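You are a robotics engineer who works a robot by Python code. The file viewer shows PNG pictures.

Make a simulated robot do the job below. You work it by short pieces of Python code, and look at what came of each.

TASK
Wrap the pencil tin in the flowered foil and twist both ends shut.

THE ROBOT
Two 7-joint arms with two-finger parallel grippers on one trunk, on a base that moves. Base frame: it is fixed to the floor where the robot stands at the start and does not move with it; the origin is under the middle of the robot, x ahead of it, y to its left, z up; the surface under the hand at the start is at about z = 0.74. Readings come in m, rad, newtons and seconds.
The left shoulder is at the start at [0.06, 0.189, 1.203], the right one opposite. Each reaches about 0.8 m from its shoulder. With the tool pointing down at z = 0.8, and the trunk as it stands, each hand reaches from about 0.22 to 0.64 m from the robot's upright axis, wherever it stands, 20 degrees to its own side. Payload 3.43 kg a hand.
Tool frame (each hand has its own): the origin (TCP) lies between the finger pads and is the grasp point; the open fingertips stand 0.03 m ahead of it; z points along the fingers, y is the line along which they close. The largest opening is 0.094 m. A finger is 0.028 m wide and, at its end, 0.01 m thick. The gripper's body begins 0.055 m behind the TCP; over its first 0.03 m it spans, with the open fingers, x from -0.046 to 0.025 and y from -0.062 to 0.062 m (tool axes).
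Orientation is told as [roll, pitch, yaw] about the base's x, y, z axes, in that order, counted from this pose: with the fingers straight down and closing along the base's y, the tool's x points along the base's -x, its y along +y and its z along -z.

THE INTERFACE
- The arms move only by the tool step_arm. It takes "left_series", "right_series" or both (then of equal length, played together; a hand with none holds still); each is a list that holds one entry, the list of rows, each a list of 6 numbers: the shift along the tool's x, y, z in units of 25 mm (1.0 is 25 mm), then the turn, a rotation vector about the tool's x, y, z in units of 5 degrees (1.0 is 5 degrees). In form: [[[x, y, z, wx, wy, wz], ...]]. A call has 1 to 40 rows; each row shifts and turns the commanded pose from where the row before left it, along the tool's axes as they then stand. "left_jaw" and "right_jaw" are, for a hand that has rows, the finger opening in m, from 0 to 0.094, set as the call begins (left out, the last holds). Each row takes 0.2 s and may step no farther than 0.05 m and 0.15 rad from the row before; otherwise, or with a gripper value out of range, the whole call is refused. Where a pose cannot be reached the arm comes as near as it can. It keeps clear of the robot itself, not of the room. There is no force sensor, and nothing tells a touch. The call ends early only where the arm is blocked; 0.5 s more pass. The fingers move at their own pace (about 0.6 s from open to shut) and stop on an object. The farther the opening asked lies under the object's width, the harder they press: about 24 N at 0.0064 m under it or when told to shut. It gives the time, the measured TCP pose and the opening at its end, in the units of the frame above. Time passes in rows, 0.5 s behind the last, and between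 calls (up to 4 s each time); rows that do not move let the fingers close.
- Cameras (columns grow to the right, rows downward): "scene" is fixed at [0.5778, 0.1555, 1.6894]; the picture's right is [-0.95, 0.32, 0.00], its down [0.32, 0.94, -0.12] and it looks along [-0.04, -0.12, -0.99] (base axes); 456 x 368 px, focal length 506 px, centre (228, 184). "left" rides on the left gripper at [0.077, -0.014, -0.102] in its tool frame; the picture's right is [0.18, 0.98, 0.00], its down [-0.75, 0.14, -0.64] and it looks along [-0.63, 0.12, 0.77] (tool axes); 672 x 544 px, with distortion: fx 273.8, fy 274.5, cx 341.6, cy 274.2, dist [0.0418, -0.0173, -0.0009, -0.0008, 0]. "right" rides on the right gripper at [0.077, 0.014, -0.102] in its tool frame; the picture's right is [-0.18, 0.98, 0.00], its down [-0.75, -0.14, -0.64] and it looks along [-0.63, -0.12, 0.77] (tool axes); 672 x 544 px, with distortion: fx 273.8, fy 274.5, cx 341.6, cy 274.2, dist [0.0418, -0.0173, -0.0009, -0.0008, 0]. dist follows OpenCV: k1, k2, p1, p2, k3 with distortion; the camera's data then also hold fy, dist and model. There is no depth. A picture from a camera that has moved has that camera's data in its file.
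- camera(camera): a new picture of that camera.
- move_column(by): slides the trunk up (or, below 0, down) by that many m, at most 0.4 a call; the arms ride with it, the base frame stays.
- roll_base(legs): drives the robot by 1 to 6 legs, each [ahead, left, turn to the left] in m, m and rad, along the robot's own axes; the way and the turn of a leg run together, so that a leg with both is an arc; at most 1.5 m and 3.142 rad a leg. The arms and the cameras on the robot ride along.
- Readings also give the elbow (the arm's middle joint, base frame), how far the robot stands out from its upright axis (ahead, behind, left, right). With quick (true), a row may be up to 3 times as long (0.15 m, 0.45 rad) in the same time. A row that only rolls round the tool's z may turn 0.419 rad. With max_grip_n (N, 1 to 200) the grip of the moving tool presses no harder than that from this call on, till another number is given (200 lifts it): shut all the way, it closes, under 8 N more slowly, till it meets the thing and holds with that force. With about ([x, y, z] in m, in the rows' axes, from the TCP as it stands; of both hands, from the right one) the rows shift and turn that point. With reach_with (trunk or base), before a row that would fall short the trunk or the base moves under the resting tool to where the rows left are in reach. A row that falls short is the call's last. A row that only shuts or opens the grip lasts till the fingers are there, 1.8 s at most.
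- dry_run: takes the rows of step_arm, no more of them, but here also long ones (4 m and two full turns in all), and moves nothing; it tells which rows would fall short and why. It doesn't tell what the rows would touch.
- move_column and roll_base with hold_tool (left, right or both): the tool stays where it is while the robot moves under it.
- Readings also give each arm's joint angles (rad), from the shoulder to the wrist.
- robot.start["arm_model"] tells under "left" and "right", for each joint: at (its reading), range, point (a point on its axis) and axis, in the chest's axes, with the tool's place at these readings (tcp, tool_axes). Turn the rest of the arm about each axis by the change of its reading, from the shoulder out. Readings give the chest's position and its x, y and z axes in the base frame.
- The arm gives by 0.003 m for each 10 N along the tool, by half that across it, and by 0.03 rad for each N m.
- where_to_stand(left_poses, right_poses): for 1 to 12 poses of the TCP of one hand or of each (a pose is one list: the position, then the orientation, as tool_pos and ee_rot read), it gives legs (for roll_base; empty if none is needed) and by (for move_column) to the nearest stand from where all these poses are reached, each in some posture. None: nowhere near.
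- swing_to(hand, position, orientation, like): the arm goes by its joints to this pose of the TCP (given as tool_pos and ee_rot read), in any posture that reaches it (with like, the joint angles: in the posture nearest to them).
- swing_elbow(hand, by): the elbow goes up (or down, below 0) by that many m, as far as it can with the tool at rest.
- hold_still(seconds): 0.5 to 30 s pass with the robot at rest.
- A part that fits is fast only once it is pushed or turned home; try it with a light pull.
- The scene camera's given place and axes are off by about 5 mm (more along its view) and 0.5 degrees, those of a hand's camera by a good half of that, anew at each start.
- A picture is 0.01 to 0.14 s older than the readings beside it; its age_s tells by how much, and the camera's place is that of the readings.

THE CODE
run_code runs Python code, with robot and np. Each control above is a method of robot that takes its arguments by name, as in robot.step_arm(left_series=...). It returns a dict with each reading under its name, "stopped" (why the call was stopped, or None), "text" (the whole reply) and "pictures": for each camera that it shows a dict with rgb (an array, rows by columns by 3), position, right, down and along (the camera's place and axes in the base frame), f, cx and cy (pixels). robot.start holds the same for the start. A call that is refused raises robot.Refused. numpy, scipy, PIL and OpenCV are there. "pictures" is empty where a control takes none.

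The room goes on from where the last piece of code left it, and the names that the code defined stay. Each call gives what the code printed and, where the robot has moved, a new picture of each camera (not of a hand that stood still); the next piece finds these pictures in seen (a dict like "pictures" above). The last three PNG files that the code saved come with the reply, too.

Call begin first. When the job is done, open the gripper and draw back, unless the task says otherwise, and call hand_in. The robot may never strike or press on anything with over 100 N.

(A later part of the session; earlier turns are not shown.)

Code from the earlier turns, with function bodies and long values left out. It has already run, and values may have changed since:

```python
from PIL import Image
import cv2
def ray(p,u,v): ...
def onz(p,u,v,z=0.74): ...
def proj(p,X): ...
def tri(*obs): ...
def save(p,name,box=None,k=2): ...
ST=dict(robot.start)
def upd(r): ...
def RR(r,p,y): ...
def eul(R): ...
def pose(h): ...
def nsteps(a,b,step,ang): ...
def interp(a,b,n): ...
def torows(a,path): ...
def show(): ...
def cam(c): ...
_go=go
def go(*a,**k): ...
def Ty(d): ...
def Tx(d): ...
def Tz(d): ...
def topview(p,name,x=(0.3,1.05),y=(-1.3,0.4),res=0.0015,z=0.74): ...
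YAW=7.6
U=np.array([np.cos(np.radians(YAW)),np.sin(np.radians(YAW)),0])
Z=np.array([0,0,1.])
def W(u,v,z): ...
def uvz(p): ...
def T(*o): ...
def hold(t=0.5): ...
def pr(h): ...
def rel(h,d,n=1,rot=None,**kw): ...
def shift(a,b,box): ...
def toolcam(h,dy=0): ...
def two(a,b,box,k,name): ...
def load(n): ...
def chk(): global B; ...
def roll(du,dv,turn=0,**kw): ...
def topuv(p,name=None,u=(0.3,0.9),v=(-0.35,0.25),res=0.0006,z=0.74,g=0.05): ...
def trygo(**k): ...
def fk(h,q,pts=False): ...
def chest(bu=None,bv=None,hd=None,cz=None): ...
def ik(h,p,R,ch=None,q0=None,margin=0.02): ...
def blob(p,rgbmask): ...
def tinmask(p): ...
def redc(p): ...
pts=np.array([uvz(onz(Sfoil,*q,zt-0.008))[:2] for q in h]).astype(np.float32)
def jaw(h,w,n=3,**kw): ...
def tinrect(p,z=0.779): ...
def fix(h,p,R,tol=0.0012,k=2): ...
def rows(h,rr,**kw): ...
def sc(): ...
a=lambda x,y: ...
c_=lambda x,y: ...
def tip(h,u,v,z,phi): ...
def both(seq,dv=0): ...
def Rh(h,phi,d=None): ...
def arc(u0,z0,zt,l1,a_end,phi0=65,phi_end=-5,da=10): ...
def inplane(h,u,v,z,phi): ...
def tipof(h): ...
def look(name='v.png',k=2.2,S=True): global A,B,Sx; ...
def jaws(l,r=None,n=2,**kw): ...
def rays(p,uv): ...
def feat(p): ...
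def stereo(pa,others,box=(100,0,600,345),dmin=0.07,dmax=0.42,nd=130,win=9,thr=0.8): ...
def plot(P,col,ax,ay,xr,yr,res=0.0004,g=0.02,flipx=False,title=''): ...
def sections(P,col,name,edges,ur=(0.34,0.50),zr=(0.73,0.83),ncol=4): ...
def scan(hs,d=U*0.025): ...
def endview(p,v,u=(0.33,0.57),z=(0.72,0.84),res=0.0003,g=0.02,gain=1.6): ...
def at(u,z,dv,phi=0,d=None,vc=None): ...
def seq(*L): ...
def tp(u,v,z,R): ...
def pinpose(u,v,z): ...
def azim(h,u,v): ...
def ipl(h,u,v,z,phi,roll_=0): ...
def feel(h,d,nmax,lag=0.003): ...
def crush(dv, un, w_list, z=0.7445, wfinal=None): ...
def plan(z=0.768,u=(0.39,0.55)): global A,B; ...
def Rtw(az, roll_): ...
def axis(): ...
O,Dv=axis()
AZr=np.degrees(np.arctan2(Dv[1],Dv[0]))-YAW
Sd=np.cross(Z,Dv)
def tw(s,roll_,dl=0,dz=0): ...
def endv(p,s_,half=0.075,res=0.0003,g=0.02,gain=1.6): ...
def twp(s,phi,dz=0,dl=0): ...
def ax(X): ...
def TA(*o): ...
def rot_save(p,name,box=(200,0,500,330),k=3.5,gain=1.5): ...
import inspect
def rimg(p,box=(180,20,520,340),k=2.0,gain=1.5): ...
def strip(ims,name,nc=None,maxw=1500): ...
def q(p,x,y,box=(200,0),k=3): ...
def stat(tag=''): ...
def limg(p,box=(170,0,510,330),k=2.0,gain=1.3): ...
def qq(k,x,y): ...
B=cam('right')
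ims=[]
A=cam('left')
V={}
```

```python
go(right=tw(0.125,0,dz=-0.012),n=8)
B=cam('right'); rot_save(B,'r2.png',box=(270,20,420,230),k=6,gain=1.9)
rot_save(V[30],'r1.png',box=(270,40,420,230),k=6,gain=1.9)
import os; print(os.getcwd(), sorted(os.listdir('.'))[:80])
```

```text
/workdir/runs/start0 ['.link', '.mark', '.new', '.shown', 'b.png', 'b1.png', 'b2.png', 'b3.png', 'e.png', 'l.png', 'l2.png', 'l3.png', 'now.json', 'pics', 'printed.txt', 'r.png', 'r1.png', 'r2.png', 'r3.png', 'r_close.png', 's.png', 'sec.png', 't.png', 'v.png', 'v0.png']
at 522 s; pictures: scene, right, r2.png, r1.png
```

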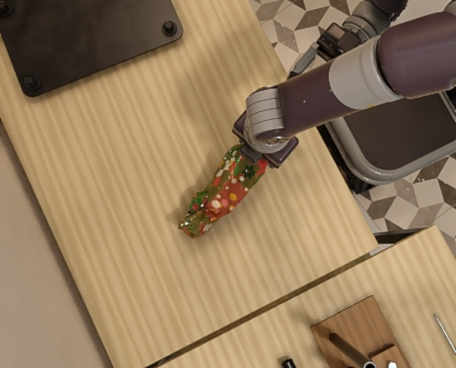

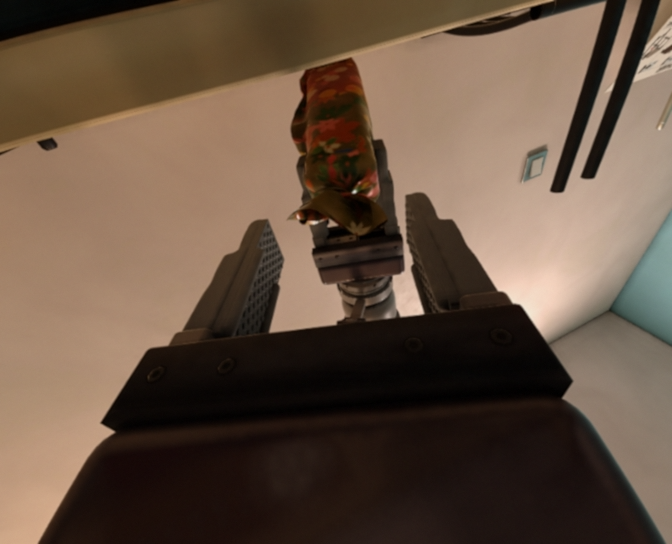

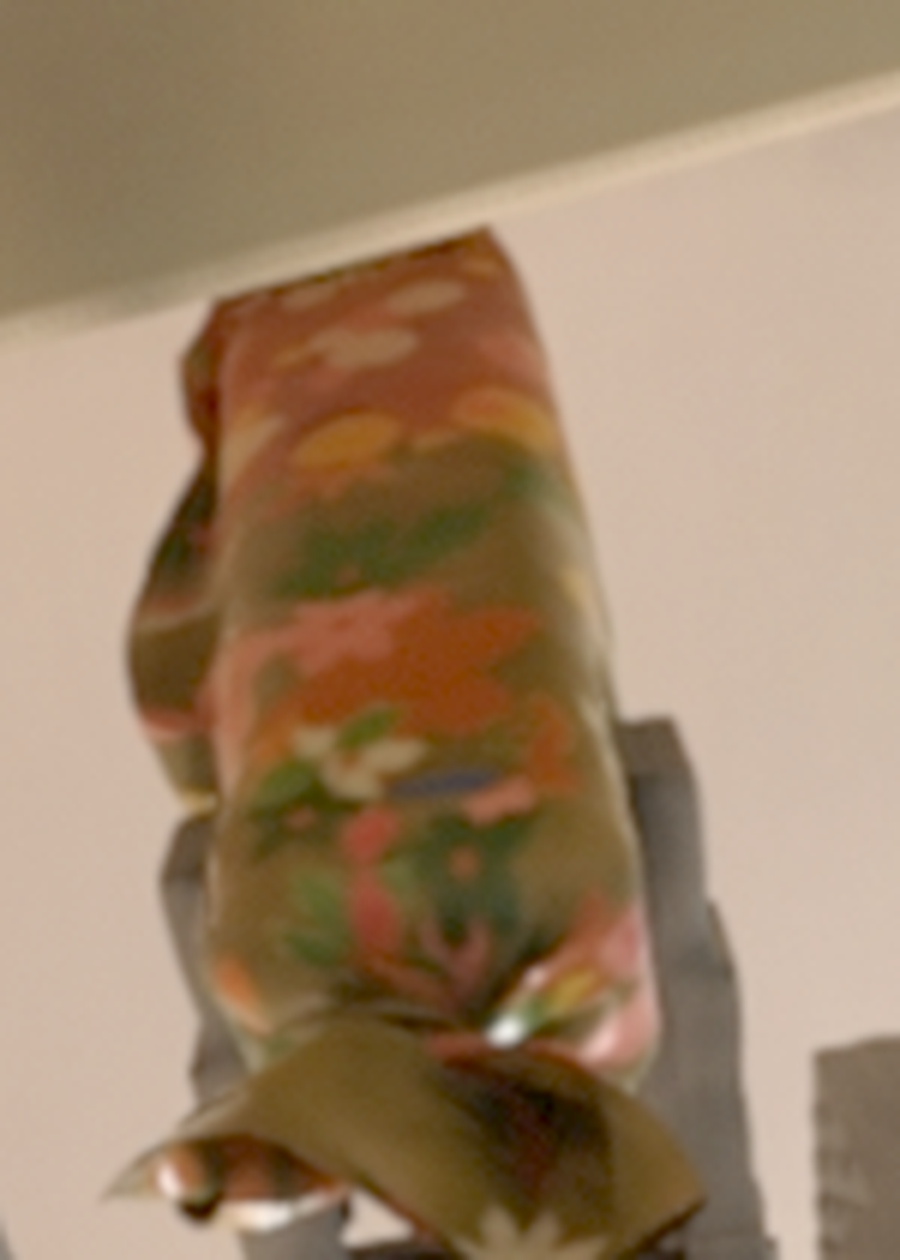

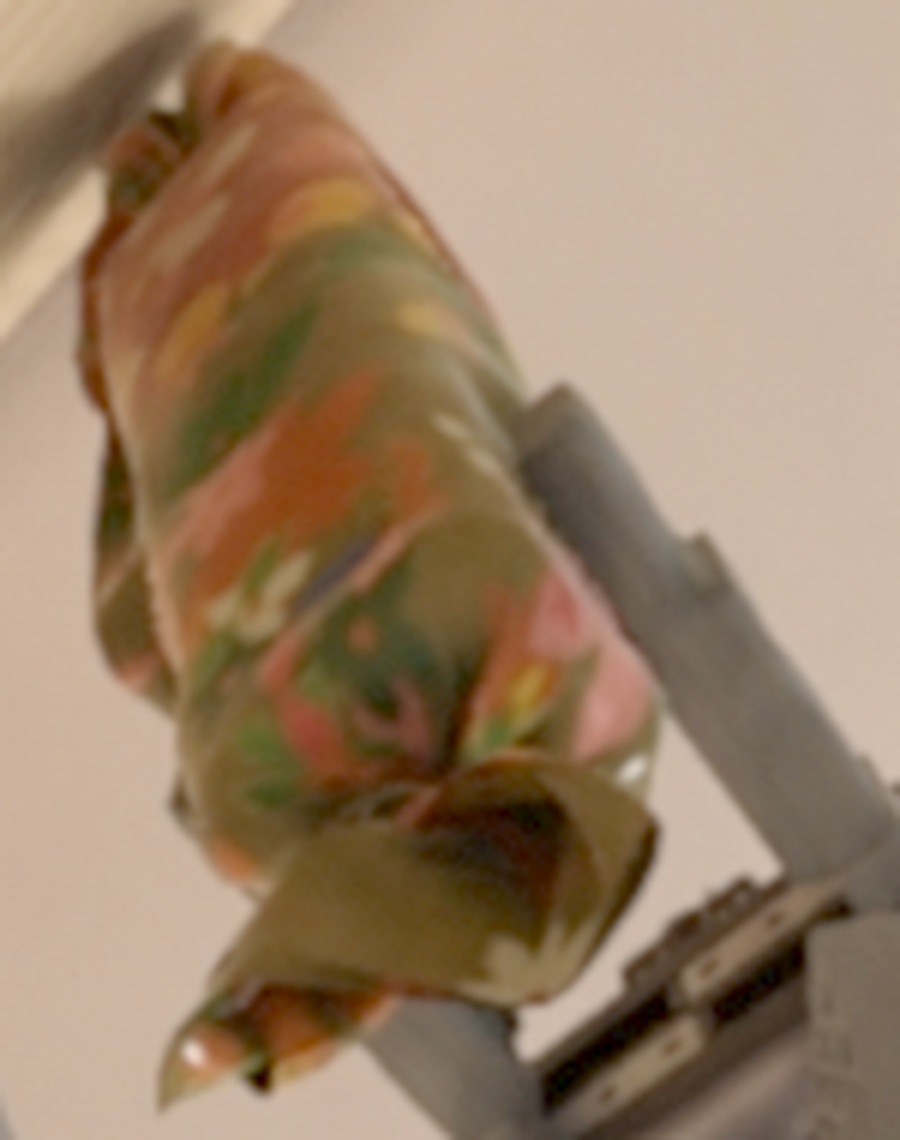

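```python
go(right=tw(0.16,-90,dz=0.0),n=10)
Bs=cam('right')
trygo(right=tw(0.175,-90,dz=0.0,dl=-0.06),step=0.02)
Bt=cam('right')
def mark(p,pts,box,k=4,gain=1.5):
    im=np.array(rimg(p,box,k,gain))
    for X in pts:
        q_=proj(p,np.array([X]))[0]; cv2.circle(im,(int((q_[0]-box[0])*k),int((q_[1]-box[1])*k)),3,(0,255,255),-1)
    return Image.fromarray(im)
pts=[O-Dv*s_-Sd*0.028+Z*z_ for s_ in np.linspace(0.039,-0.136,6) for z_ in (-0.0236,0.0236)]
mark(Bt,pts,(230,40,480,300)).save('r1.png'); pr('right'); pr('left')
print(np.degrees(ST['left_joint angles']).round(0), ST["left joints allow a turn about the tool's z of"])
```

```text
Traceback (most recent call last):
  File "code125", line 1, in <module>
    go(right=tw(0.16,-90,dz=0.0),n=10)
    ~~^^^^^^^^^^^^^^^^^^^^^^^^^^^^^^^^
  File "code7", line 4, in go
    r=_go(*a,**k)
  File "code4", line 24, in go
    r=upd(robot.step_arm(**args,**kw))
          ~~~~~~~~~~~~~~^^^^^^^^^^^^^
Refused: row 1 steps farther than a row can; nothing moved
at 522 s; pictures: scene
```

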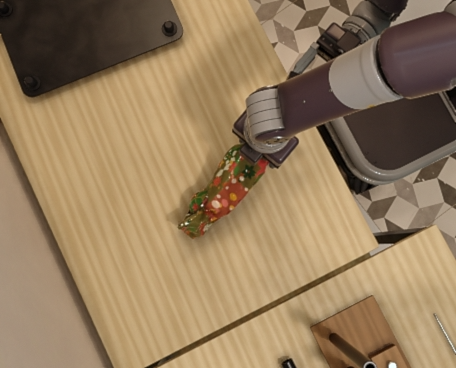

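```python
go(right=tw(0.16,-90,dz=0.0),n=12)
Bs=cam('right')
trygo(right=tw(0.175,-90,dz=0.0,dl=-0.06),step=0.02)
Bt=cam('right')
def mark(p,pts,box,k=4,gain=1.5):
    im=np.array(rimg(p,box,k,gain))
    for X in pts:
        q_=proj(p,np.array([X]))[0]; cv2.circle(im,(int((q_[0]-box[0])*k),int((q_[1]-box[1])*k)),3,(0,255,255),-1)
    return Image.fromarray(im)
pts=[O-Dv*s_-Sd*0.028+Z*z_ for s_ in np.linspace(0.039,-0.136,6) for z_ in (-0.0236,0.0236)]
mark(Bt,pts,(230,40,480,300)).save('r1.png'); pr('right'); pr('left')
print(np.degrees(ST['left_joint angles']).round(0), ST["left joints allow a turn about the tool's z of"])
```

```text
off right [ 0.0021 -0.0002  0.0028] 0.6
every row is in reach
Traceback (most recent call last):
  File "code126", line 11, in <module>
    mark(Bt,pts,(230,40,480,300)).save('r1.png'); pr('right'); pr('left')
                                                  ~~^^^^^^^^^
  File "code14", line 4, in pr
    p,R=pose(h); print(h,'uvz',uvz(p),'rpy',np.degrees(ST[h+'_ee_rot']).round(1),'w',ST[h+'_gripper_width'])
                               ~~~^^^
  File "code11", line 5, in uvz
    def uvz(p): p=np.array(p); return np.array([p@U,p@V,p[2]]) if p.ndim==1 else np.stack([p@U,p@V,p[:,2]],1)
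                                                    ~^~
ValueError: matmul: Input operand 1 does not have enough dimensions (has 0, gufunc core with signature (n?,k),(k,m?)->(n?,m?) requires 1)
at 527 s; pictures: scene, right, r1.png
```

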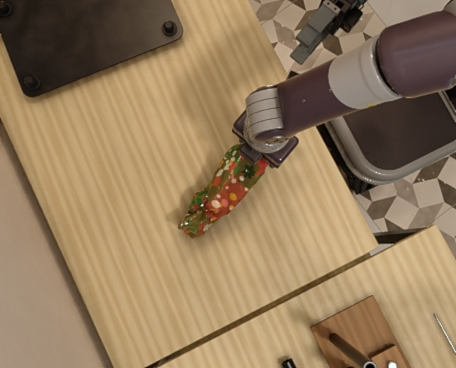

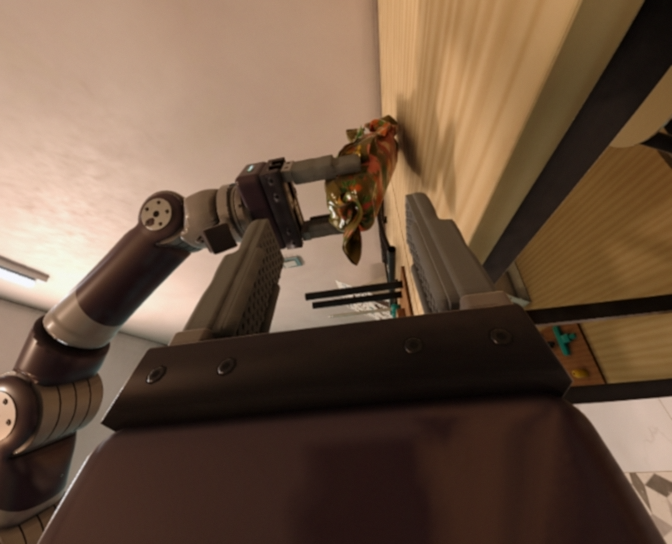

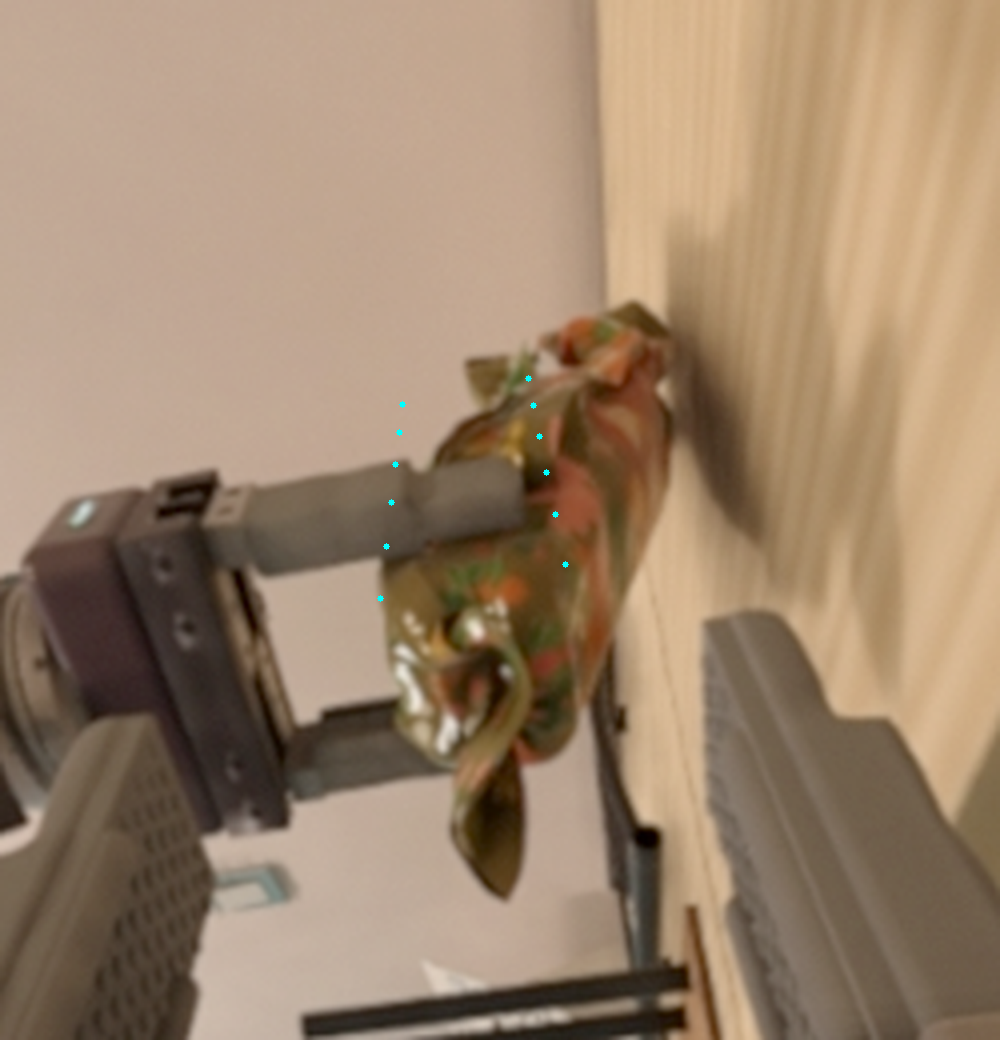

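```python
VV=V; V=np.cross(Z,U); print(U,V,W(0.5,0.1,0.74))
pr('right'); pr('left')
print(np.degrees(ST['left_joint angles']).round(0), ST["left joints allow a turn about the tool's z of"])
Rn=RR(0,0,YAW+AZr)
t=tipof('left')
for z_ in (0.785,0.765,0.752):
    go(left=tp(t[0],t[1],z_,Rn),step=0.008); print(tipof('left'))
mark(cam('right'),[O-Z*0.06-Dv*s_-Sd*0.028+Z*z_ for s_ in np.linspace(0.039,-0.136,6) for z_ in (-0.0236,0.0236)],(280,40,530,300)).save('r1.png')
```

```text
[0.9912 0.1323 0.    ] [-0.1323  0.9912  0.    ] [0.4824 0.1652 0.74  ]
right uvz [ 0.3007 -0.1921  0.8241] rpy [-90.1   0.  121.7] w 0.0701
left uvz [ 0.4652 -0.0535  0.8383] rpy [-0.3  0.1 31.8] w 0.0565
[-18.  69.  25.  47.   0.  39.  42.] [3.665, -2.269]
[ 0.4676 -0.0539  0.7842]
[ 0.4644 -0.054   0.7654]
[ 0.4633 -0.0541  0.7526]
at 529 s; pictures: scene, left, r1.png
```

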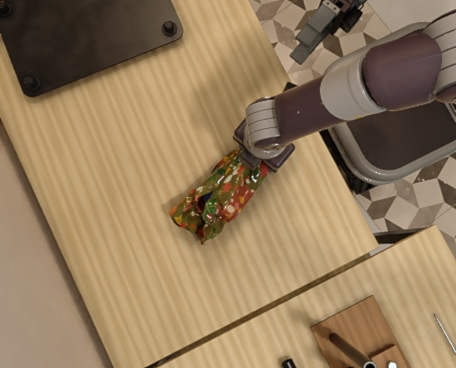

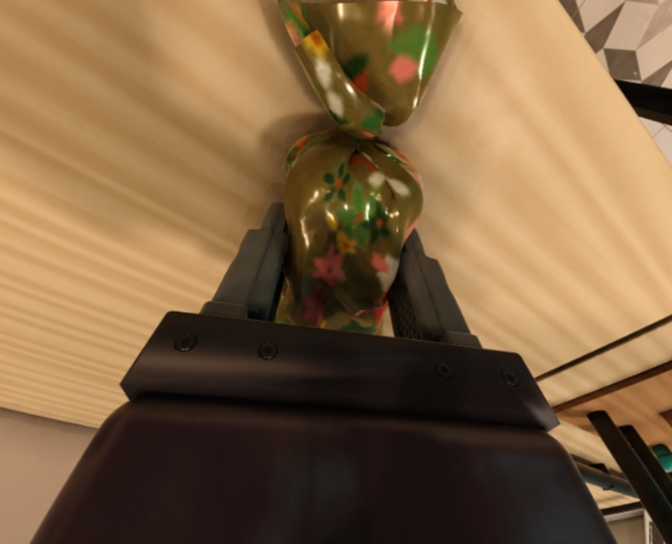

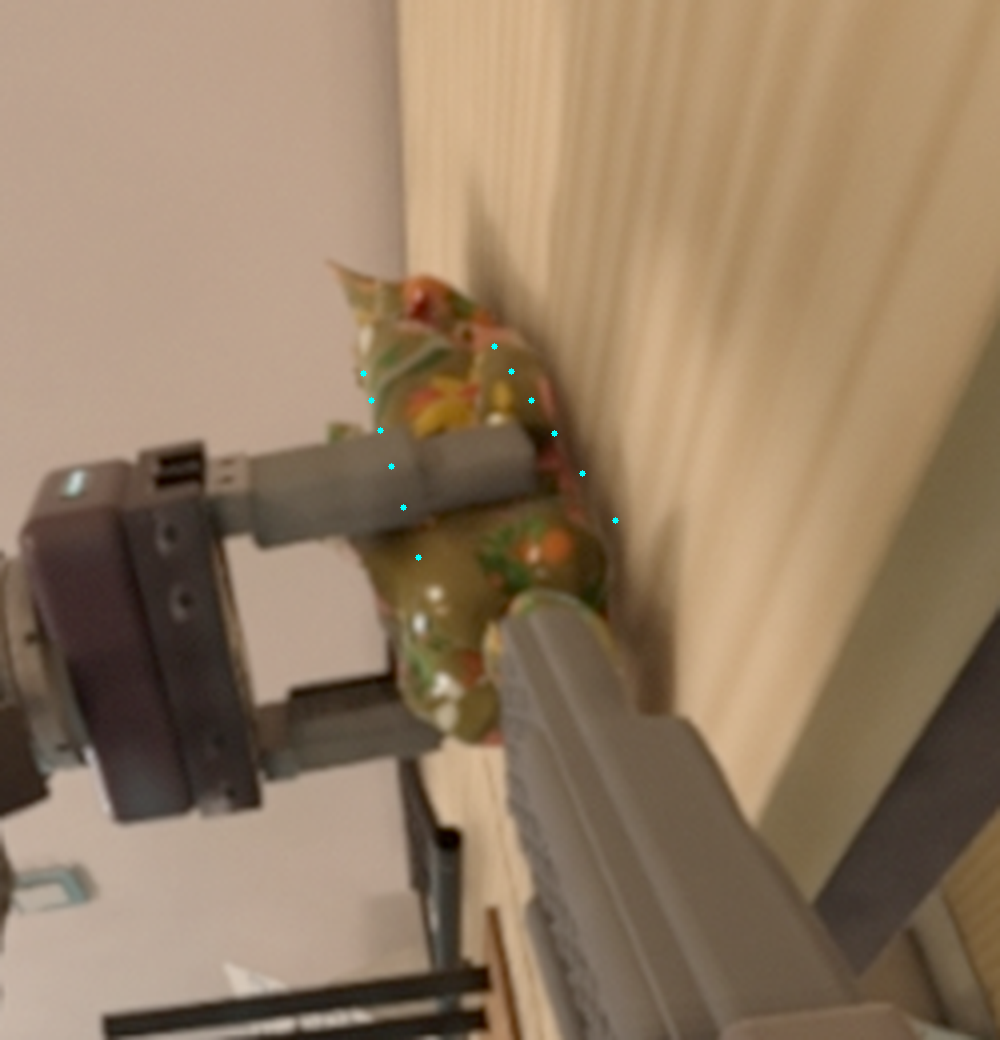

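```python
t=tipof('left')
go(left=tp(0.4645,-0.054,0.7495,Rn),n=2); print(tipof('left'))
jaw('left',0.085,3)
go(left=tp(0.4645,-0.054,0.86,Rn),step=0.02)
c=W(0.4645,-0.054,0)+Dv*0.075; cu=uvz(c)
trygo(left=tp(cu[0]+0.05,cu[1]+0.02,0.88,Rn),step=0.025)
A=cam('left'); rot_save(A,'l.png',box=(170,0,510,330),k=3,gain=1.3)
S=sc(); topuv(S,'t.png',u=(0.33,0.75),v=(-0.2,0.2),res=0.0004,z=0.77);
```

```text
off left [0.0005 0.0004 0.0031] 0.2
[ 0.4651 -0.0537  0.7526]
left hand would fall short: row 4, 5, 6 (row 4: joint 6 at its end (1 is at the shoulder); short by 0.011 m and 0.0 rad; no clear posture reaches the last pose from here; it does with the base 0.1 m ahead and 0.0 to the left; it does with the tool turned by [0.279, -0.454, 0.0] rad about the base axes; with reach_with the robot looks for a place from which the rows are in reach)
at 533 s; pictures: scene, left, l.png, t.png
```

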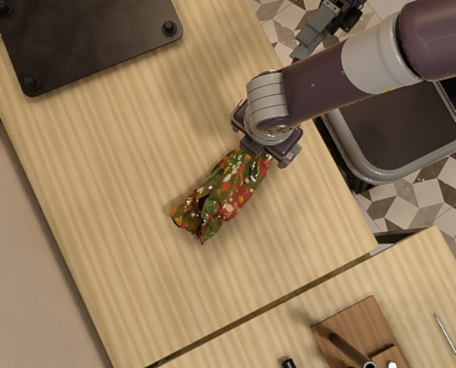

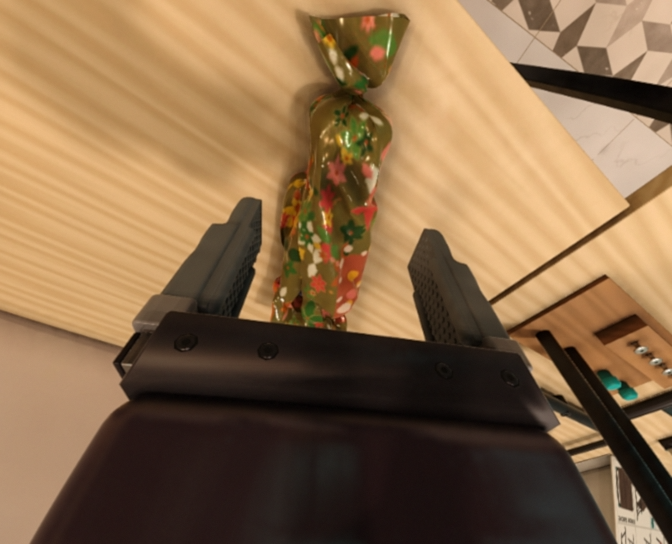

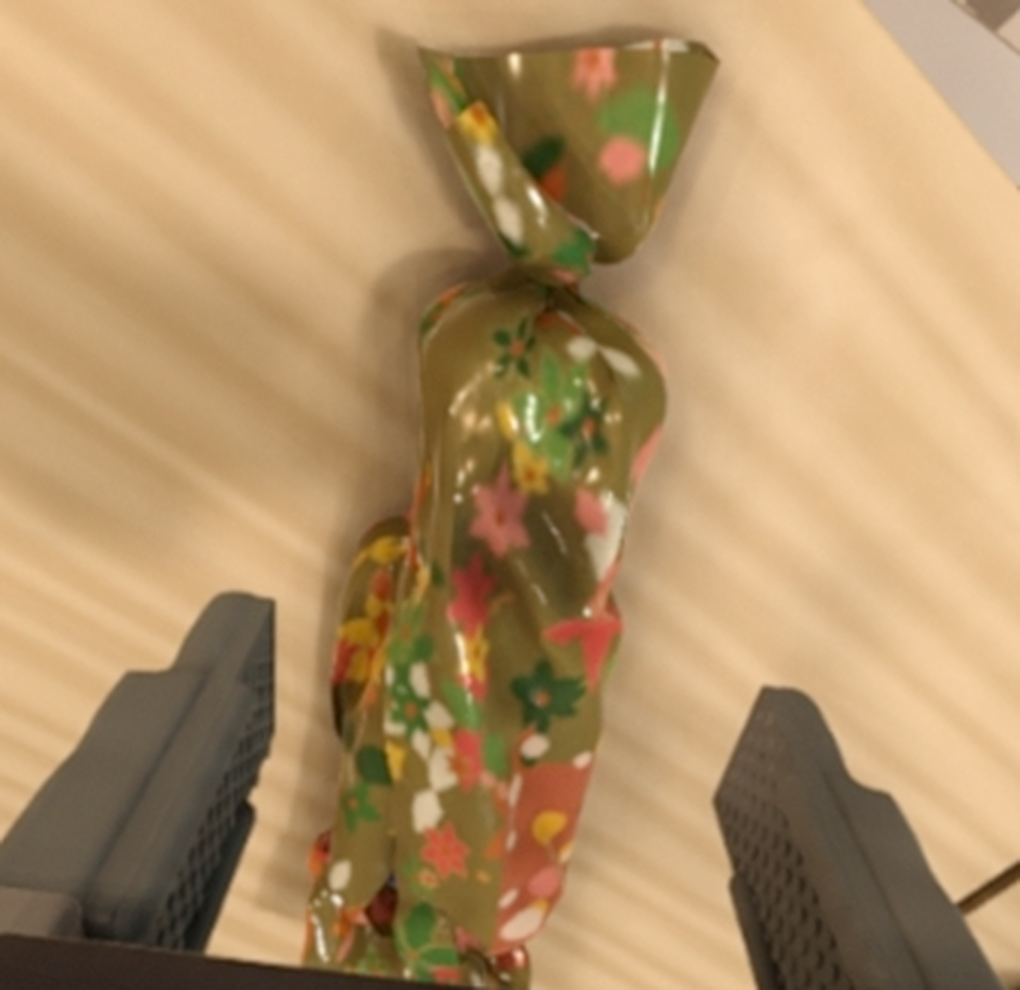

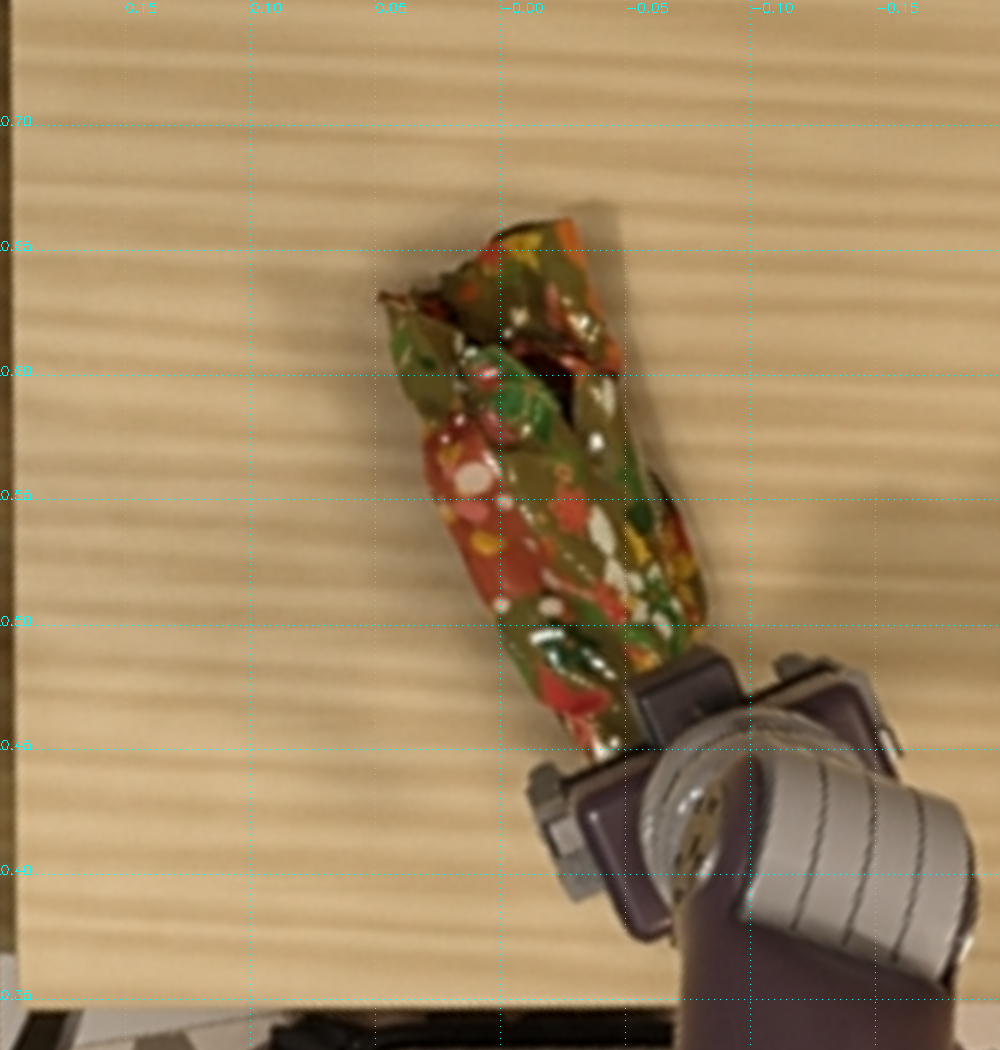

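```python
O0=O.copy(); Dv0=Dv.copy()
def yawseq(c0,c1,y0,y1,n):
    out=[]
    for i in range(1,n+1):
        a=i/n; c_=np.array(c0)*(1-a)+np.array(c1)*a
        out.append(tp(c_[0],c_[1],c_[2],RR(0,0,YAW+y0+(y1-y0)*a)))
    return out
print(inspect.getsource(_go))
c1=uvz(O0+Dv0*0.045); c1[2]=0.85
trygo(left=yawseq(tipof('left'),c1,24,-156,6),ang=7.5)
print(np.degrees(ST['left_joint angles']).round(0)); pr('left')
A=cam('left'); rot_save(A,'l.png',box=(170,0,510,330),k=3,gain=1.3)
```

```text
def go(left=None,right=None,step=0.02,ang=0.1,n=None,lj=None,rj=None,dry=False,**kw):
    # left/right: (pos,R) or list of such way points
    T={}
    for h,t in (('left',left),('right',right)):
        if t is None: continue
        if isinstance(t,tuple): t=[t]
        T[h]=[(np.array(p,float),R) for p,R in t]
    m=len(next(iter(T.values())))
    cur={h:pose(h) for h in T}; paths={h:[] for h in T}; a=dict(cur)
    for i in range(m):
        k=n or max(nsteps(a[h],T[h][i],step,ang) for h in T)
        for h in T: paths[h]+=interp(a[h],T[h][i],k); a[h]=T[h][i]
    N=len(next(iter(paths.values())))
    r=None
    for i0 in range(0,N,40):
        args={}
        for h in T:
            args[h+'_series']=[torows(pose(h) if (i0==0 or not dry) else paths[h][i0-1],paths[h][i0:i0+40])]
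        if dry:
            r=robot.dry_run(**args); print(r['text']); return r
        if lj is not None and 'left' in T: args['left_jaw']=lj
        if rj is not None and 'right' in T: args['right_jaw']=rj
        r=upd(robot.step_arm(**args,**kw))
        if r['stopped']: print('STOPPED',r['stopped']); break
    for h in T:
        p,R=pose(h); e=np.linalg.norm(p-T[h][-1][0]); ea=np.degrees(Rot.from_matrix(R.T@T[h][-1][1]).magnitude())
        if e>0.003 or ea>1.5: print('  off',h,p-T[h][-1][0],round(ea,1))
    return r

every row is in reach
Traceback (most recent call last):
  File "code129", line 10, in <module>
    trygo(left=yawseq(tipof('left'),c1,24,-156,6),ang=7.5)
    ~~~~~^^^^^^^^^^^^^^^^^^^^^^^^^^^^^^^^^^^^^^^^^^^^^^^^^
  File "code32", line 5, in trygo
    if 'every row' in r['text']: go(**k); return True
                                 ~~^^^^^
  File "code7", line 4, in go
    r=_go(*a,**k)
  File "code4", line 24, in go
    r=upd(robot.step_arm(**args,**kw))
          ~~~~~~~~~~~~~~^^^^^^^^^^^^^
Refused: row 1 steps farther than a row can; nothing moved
at 533 s; pictures: scene
```

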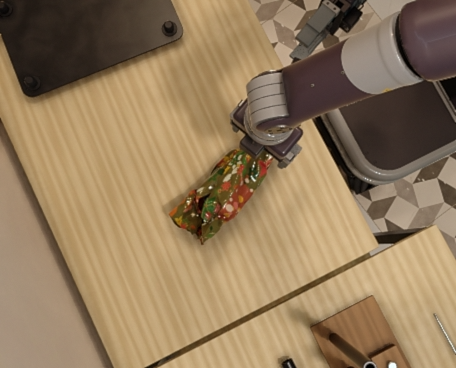

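```python
trygo(left=yawseq(tipof('left'),c1,24,-156,6),ang=0.135)
print(np.degrees(ST['left_joint angles']).round(0)); pr('left')
A=cam('left'); rot_save(A,'l.png',box=(170,0,510,330),k=3,gain=1.3)
```

```text
every row is in reach
[ -15.   72.   17.   42.    0.   49. -141.]
left uvz [ 0.5058 -0.0347  0.879 ] rpy [   0.3   -0.1 -148.3] w 0.0855
at 538 s; pictures: scene, left, l.png
```

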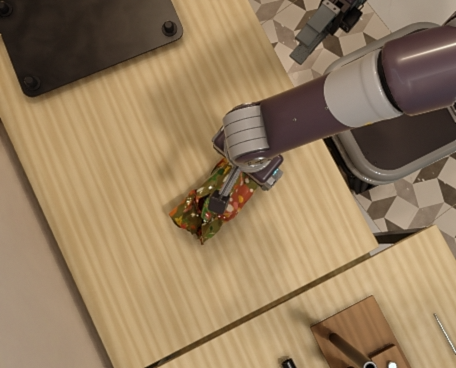

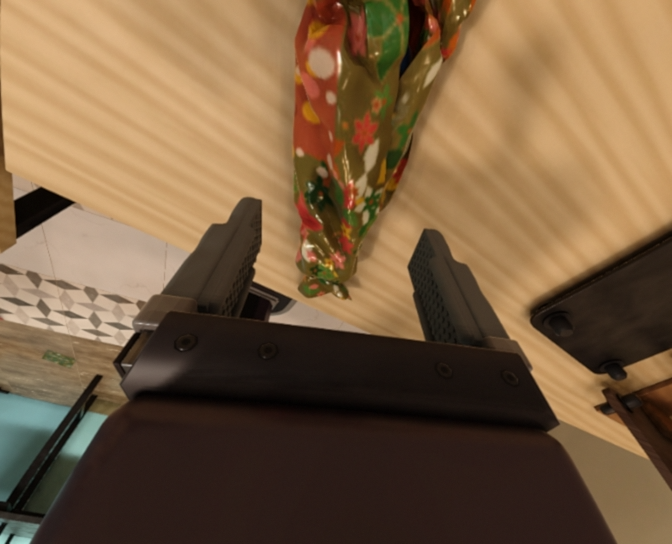

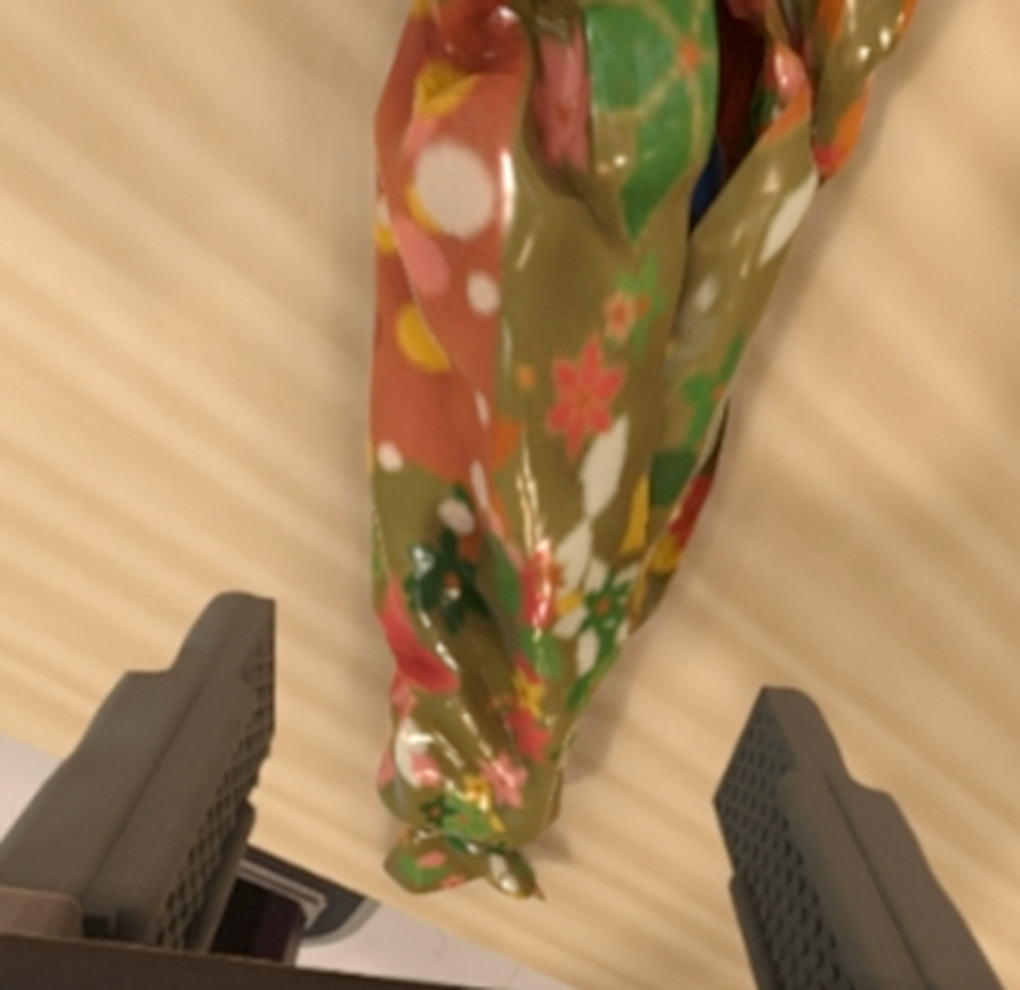

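```python
Rv=RR(0,0,YAW-156)@Ty(30)
c2=uvz(O0+Dv0*0.135)
ok=trygo(left=tp(c2[0],c2[1],0.86,Rv),ang=0.1)
A1=cam('left')
c3=uvz(O0+Dv0*0.135-Sd*0.03)
trygo(left=tp(c3[0],c3[1],0.86,Rv),step=0.015)
A2=cam('left')
rot_save(A1,'l.png',box=(170,0,510,330),k=3,gain=1.4); rot_save(A2,'l2.png',box=(170,0,510,330),k=3,gain=1.4)
```

```text
every row is in reach
every row is in reach
at 541 s; pictures: scene, left, l.png, l2.png
```

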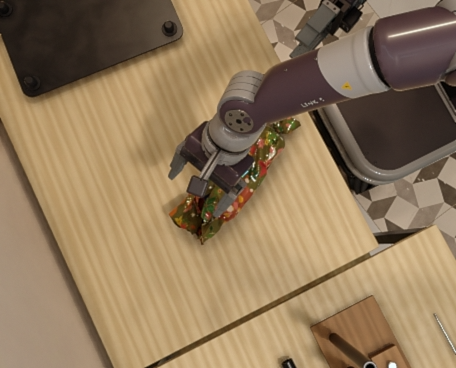

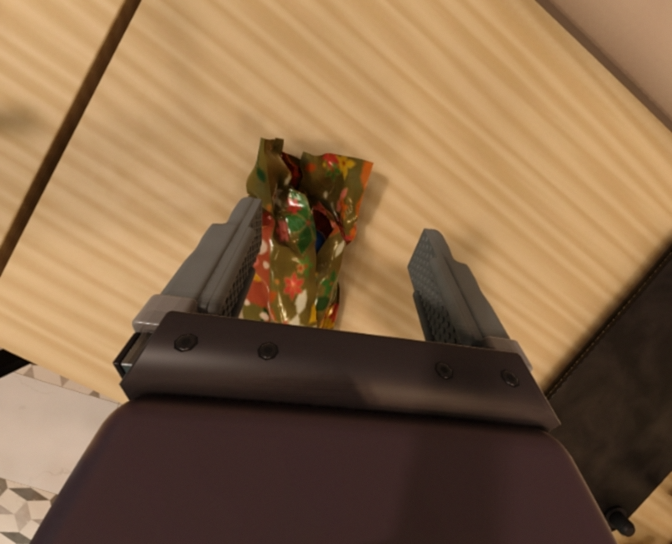

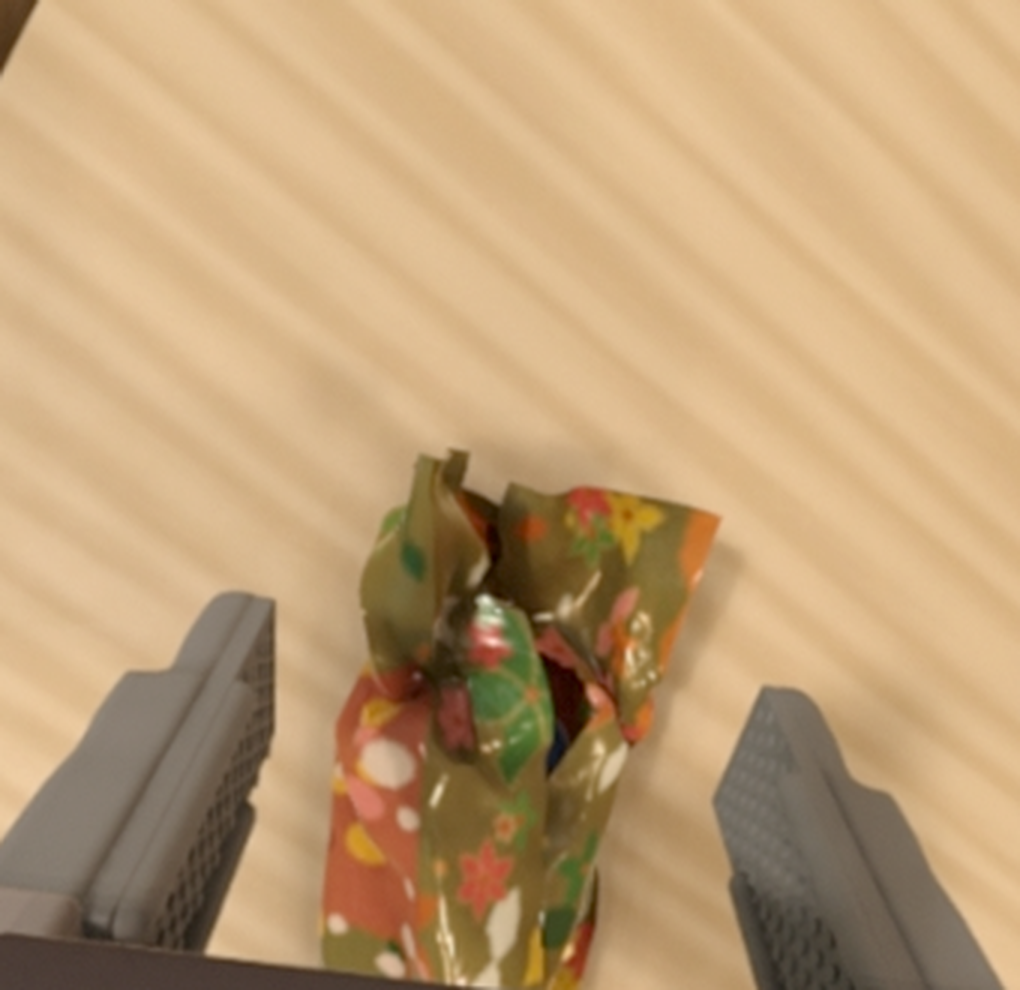

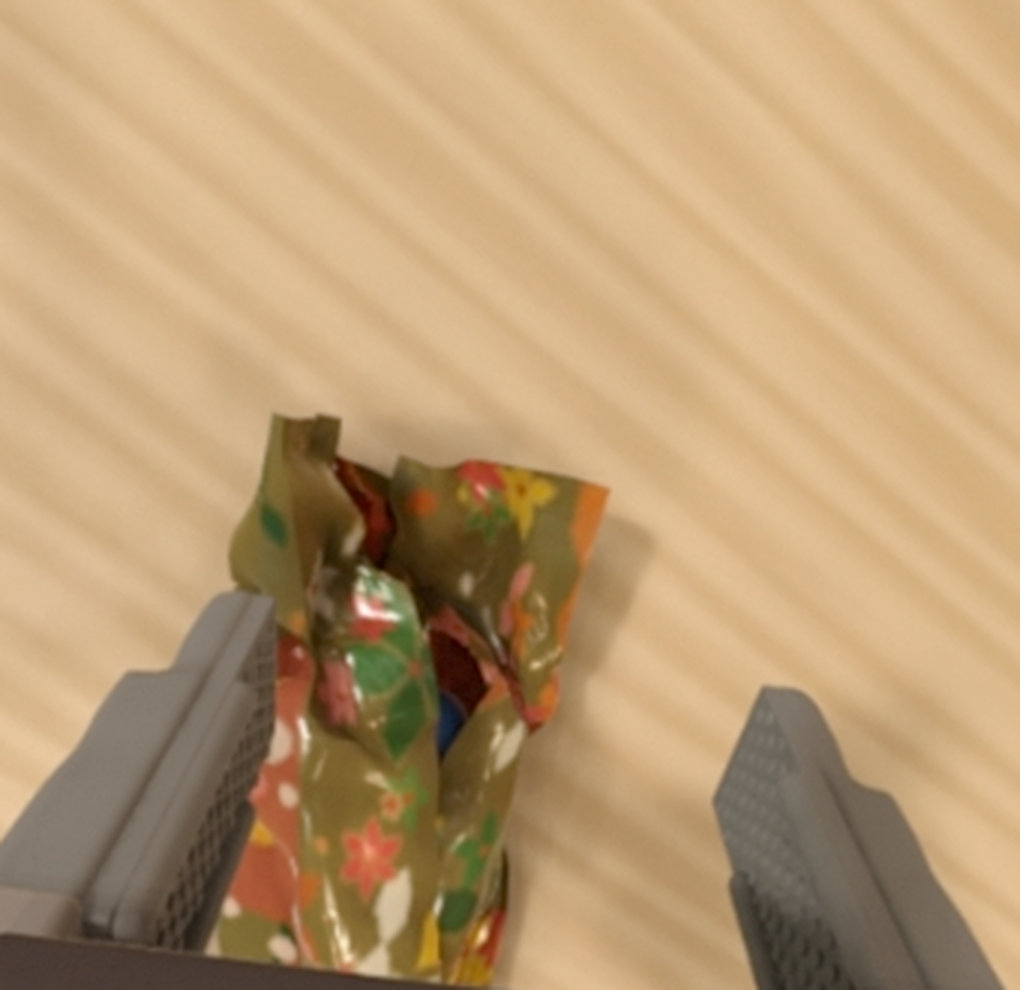

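```python
Rv=RR(0,0,YAW-156)@Ty(25)
c2=uvz(O0+Dv0*0.105-Sd*0.022); trygo(left=tp(c2[0],c2[1],0.825,Rv),step=0.015); A1=cam('left')
c2=uvz(O0+Dv0*0.105-Sd*0.0); trygo(left=tp(c2[0],c2[1],0.825,Rv),step=0.015); A2=cam('left')
c2=uvz(O0+Dv0*0.125-Sd*0.005); trygo(left=tp(c2[0],c2[1],0.83,Rv),step=0.015); A3=cam('left')
def toax(P,o,d):
    X=P[:,0:1]*U+P[:,1:2]*V+P[:,2:3]*Z-o; sd=np.cross(Z,d)
    return np.stack([-(X@sd),X@d,P[:,2]-0.74],1)   # x: to the right, y: along d, z above table
P1,c1_=stereo(A2,[A1,A3],box=(200,0,520,330),dmin=0.09,dmax=0.26,nd=140,win=7,thr=0.75)
Q=toax(P1,O0,Dv0)
sections(Q,c1_,'sec.png',np.arange(0.02,0.221,0.0167),ur=(-0.06,0.07),zr=(-0.005,0.095),ncol=4)
rot_save(A1,'l.png',box=(200,30,480,330),k=3.5,gain=1.5)
```

```text
every row is in reach
  off left [0.0033 0.0016 0.0013] 0.3
every row is in reach
  off left [-0.0028 -0.0015  0.0001] 0.2
every row is in reach
at 543 s; pictures: scene, left, sec.png, l.png
```

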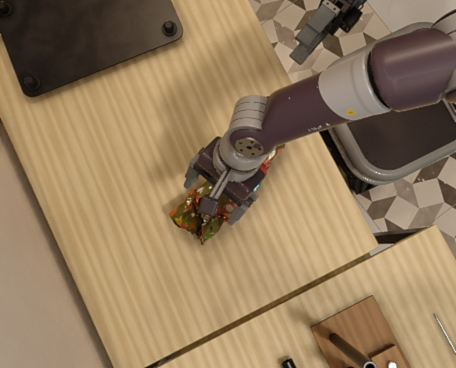

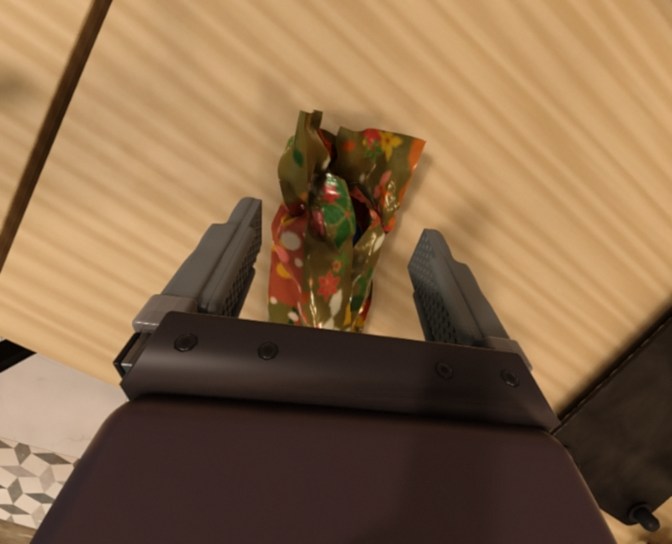

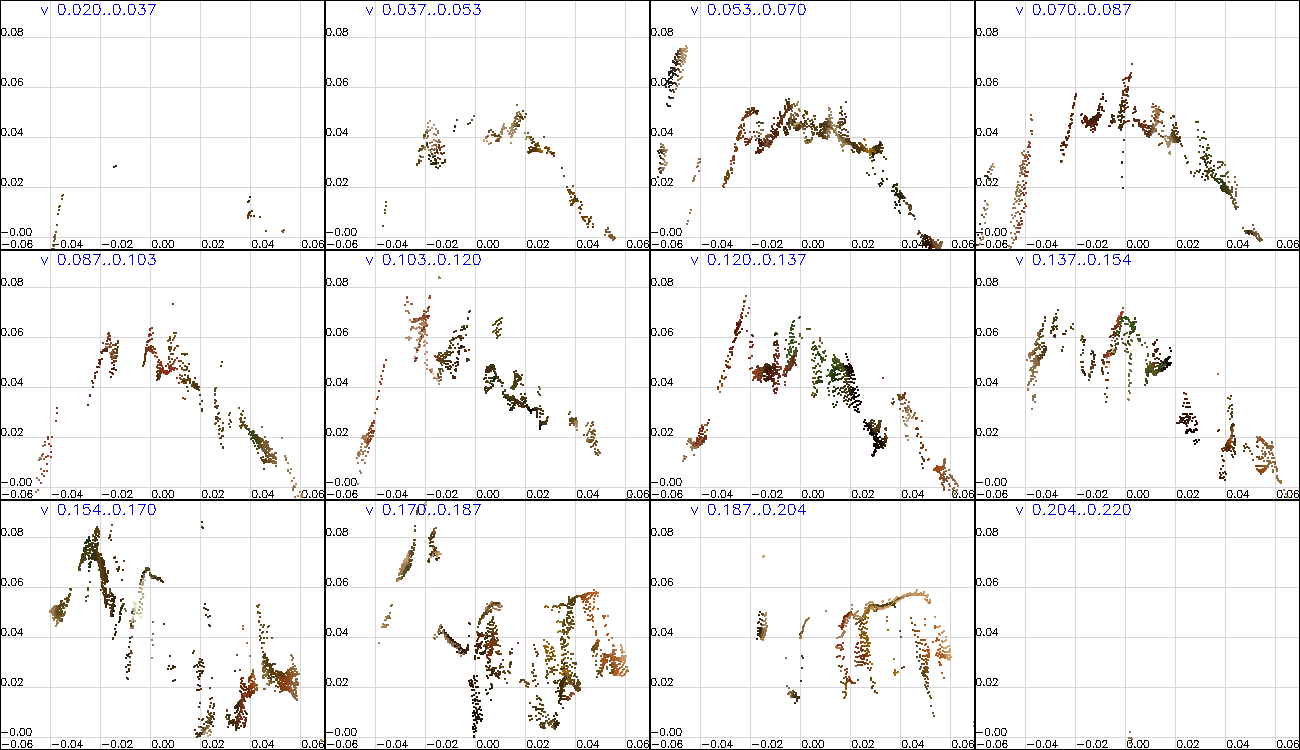

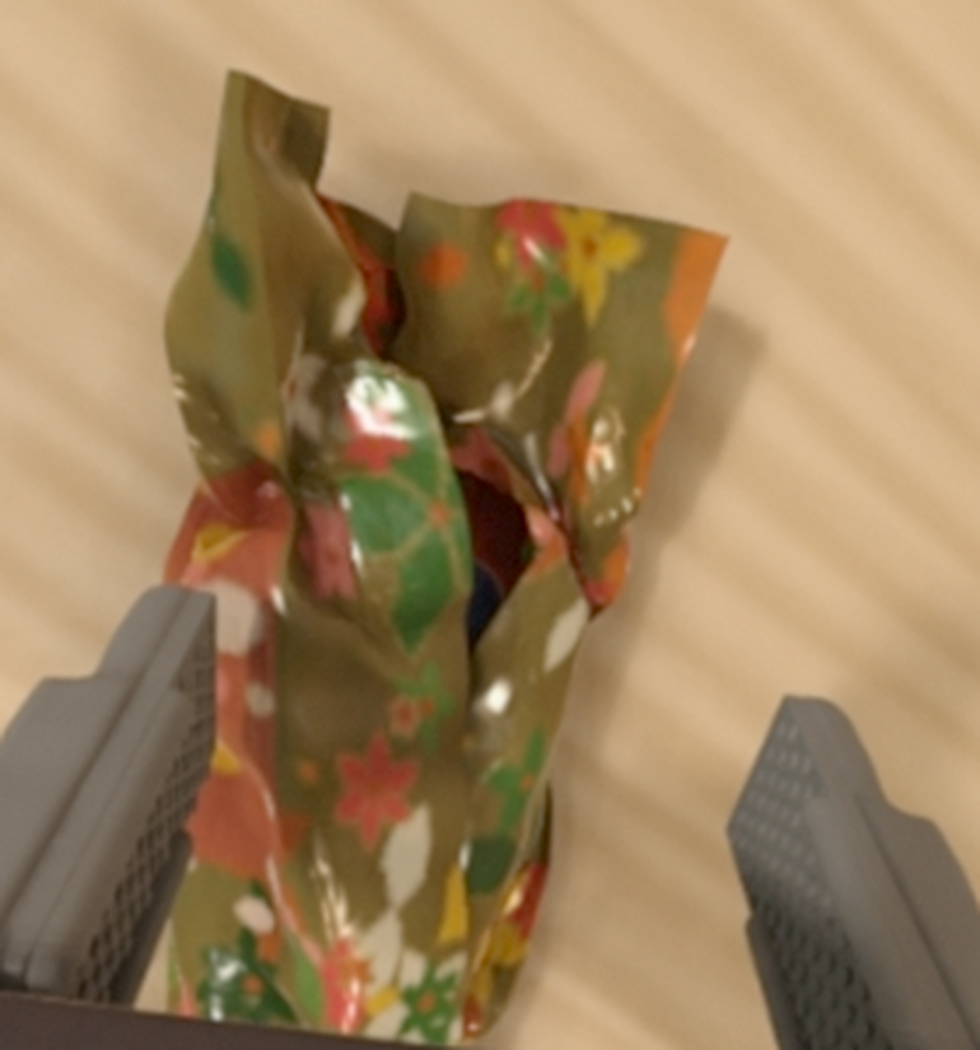

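```python
rot_save(A1,'l.png',box=(260,90,440,270),k=5,gain=1.9); rot_save(A3,'l2.png',box=(260,90,440,270),k=5,gain=1.9)
def topax(p,o,d,z,xr=(-0.07,0.08),yr=(-0.12,0.23),res=0.0004,gain=1.4):
    sd=np.cross(Z,d); ys=np.arange(yr[1],yr[0],-res); xs=np.arange(xr[0],xr[1],res); yy,xx=np.meshgrid(ys,xs,indexing='ij')
    X=np.array([o[0],o[1],z])+yy.reshape(-1,1)*d-xx.reshape(-1,1)*sd
    q_=proj(p,X); c=X-p['position']; q_[c@p['along']<0.55*np.linalg.norm(c,axis=1)]=-1
    q_=q_.reshape(len(ys),len(xs),2).astype(np.float32); im=cv2.remap(p['rgb'],q_[...,0],q_[...,1],cv2.INTER_CUBIC); im=(255*(im/255.)**(1/gain)).astype(np.uint8)
    for y in np.arange(np.ceil(yr[0]/0.02)*0.02,yr[1],0.02):
        i=int((yr[1]-y)/res); im[i:i+1,::6]=(0,255,255); cv2.putText(im,'%.2f'%y,(0,i),0,0.4,(0,255,255),1)
    for x in np.arange(np.ceil(xr[0]/0.02)*0.02,xr[1],0.02):
        j=int((x-xr[0])/res); im[::6,j:j+1]=(0,255,255); cv2.putText(im,'%.2f'%x,(j,12),0,0.35,(0,255,255),1)
    return Image.fromarray(im)
strip([topax(p,O0,Dv0,0.775) for p in (A,A1,A3)],'t.png')
```

```text
at 543 s; pictures: l.png, l2.png, t.png
```

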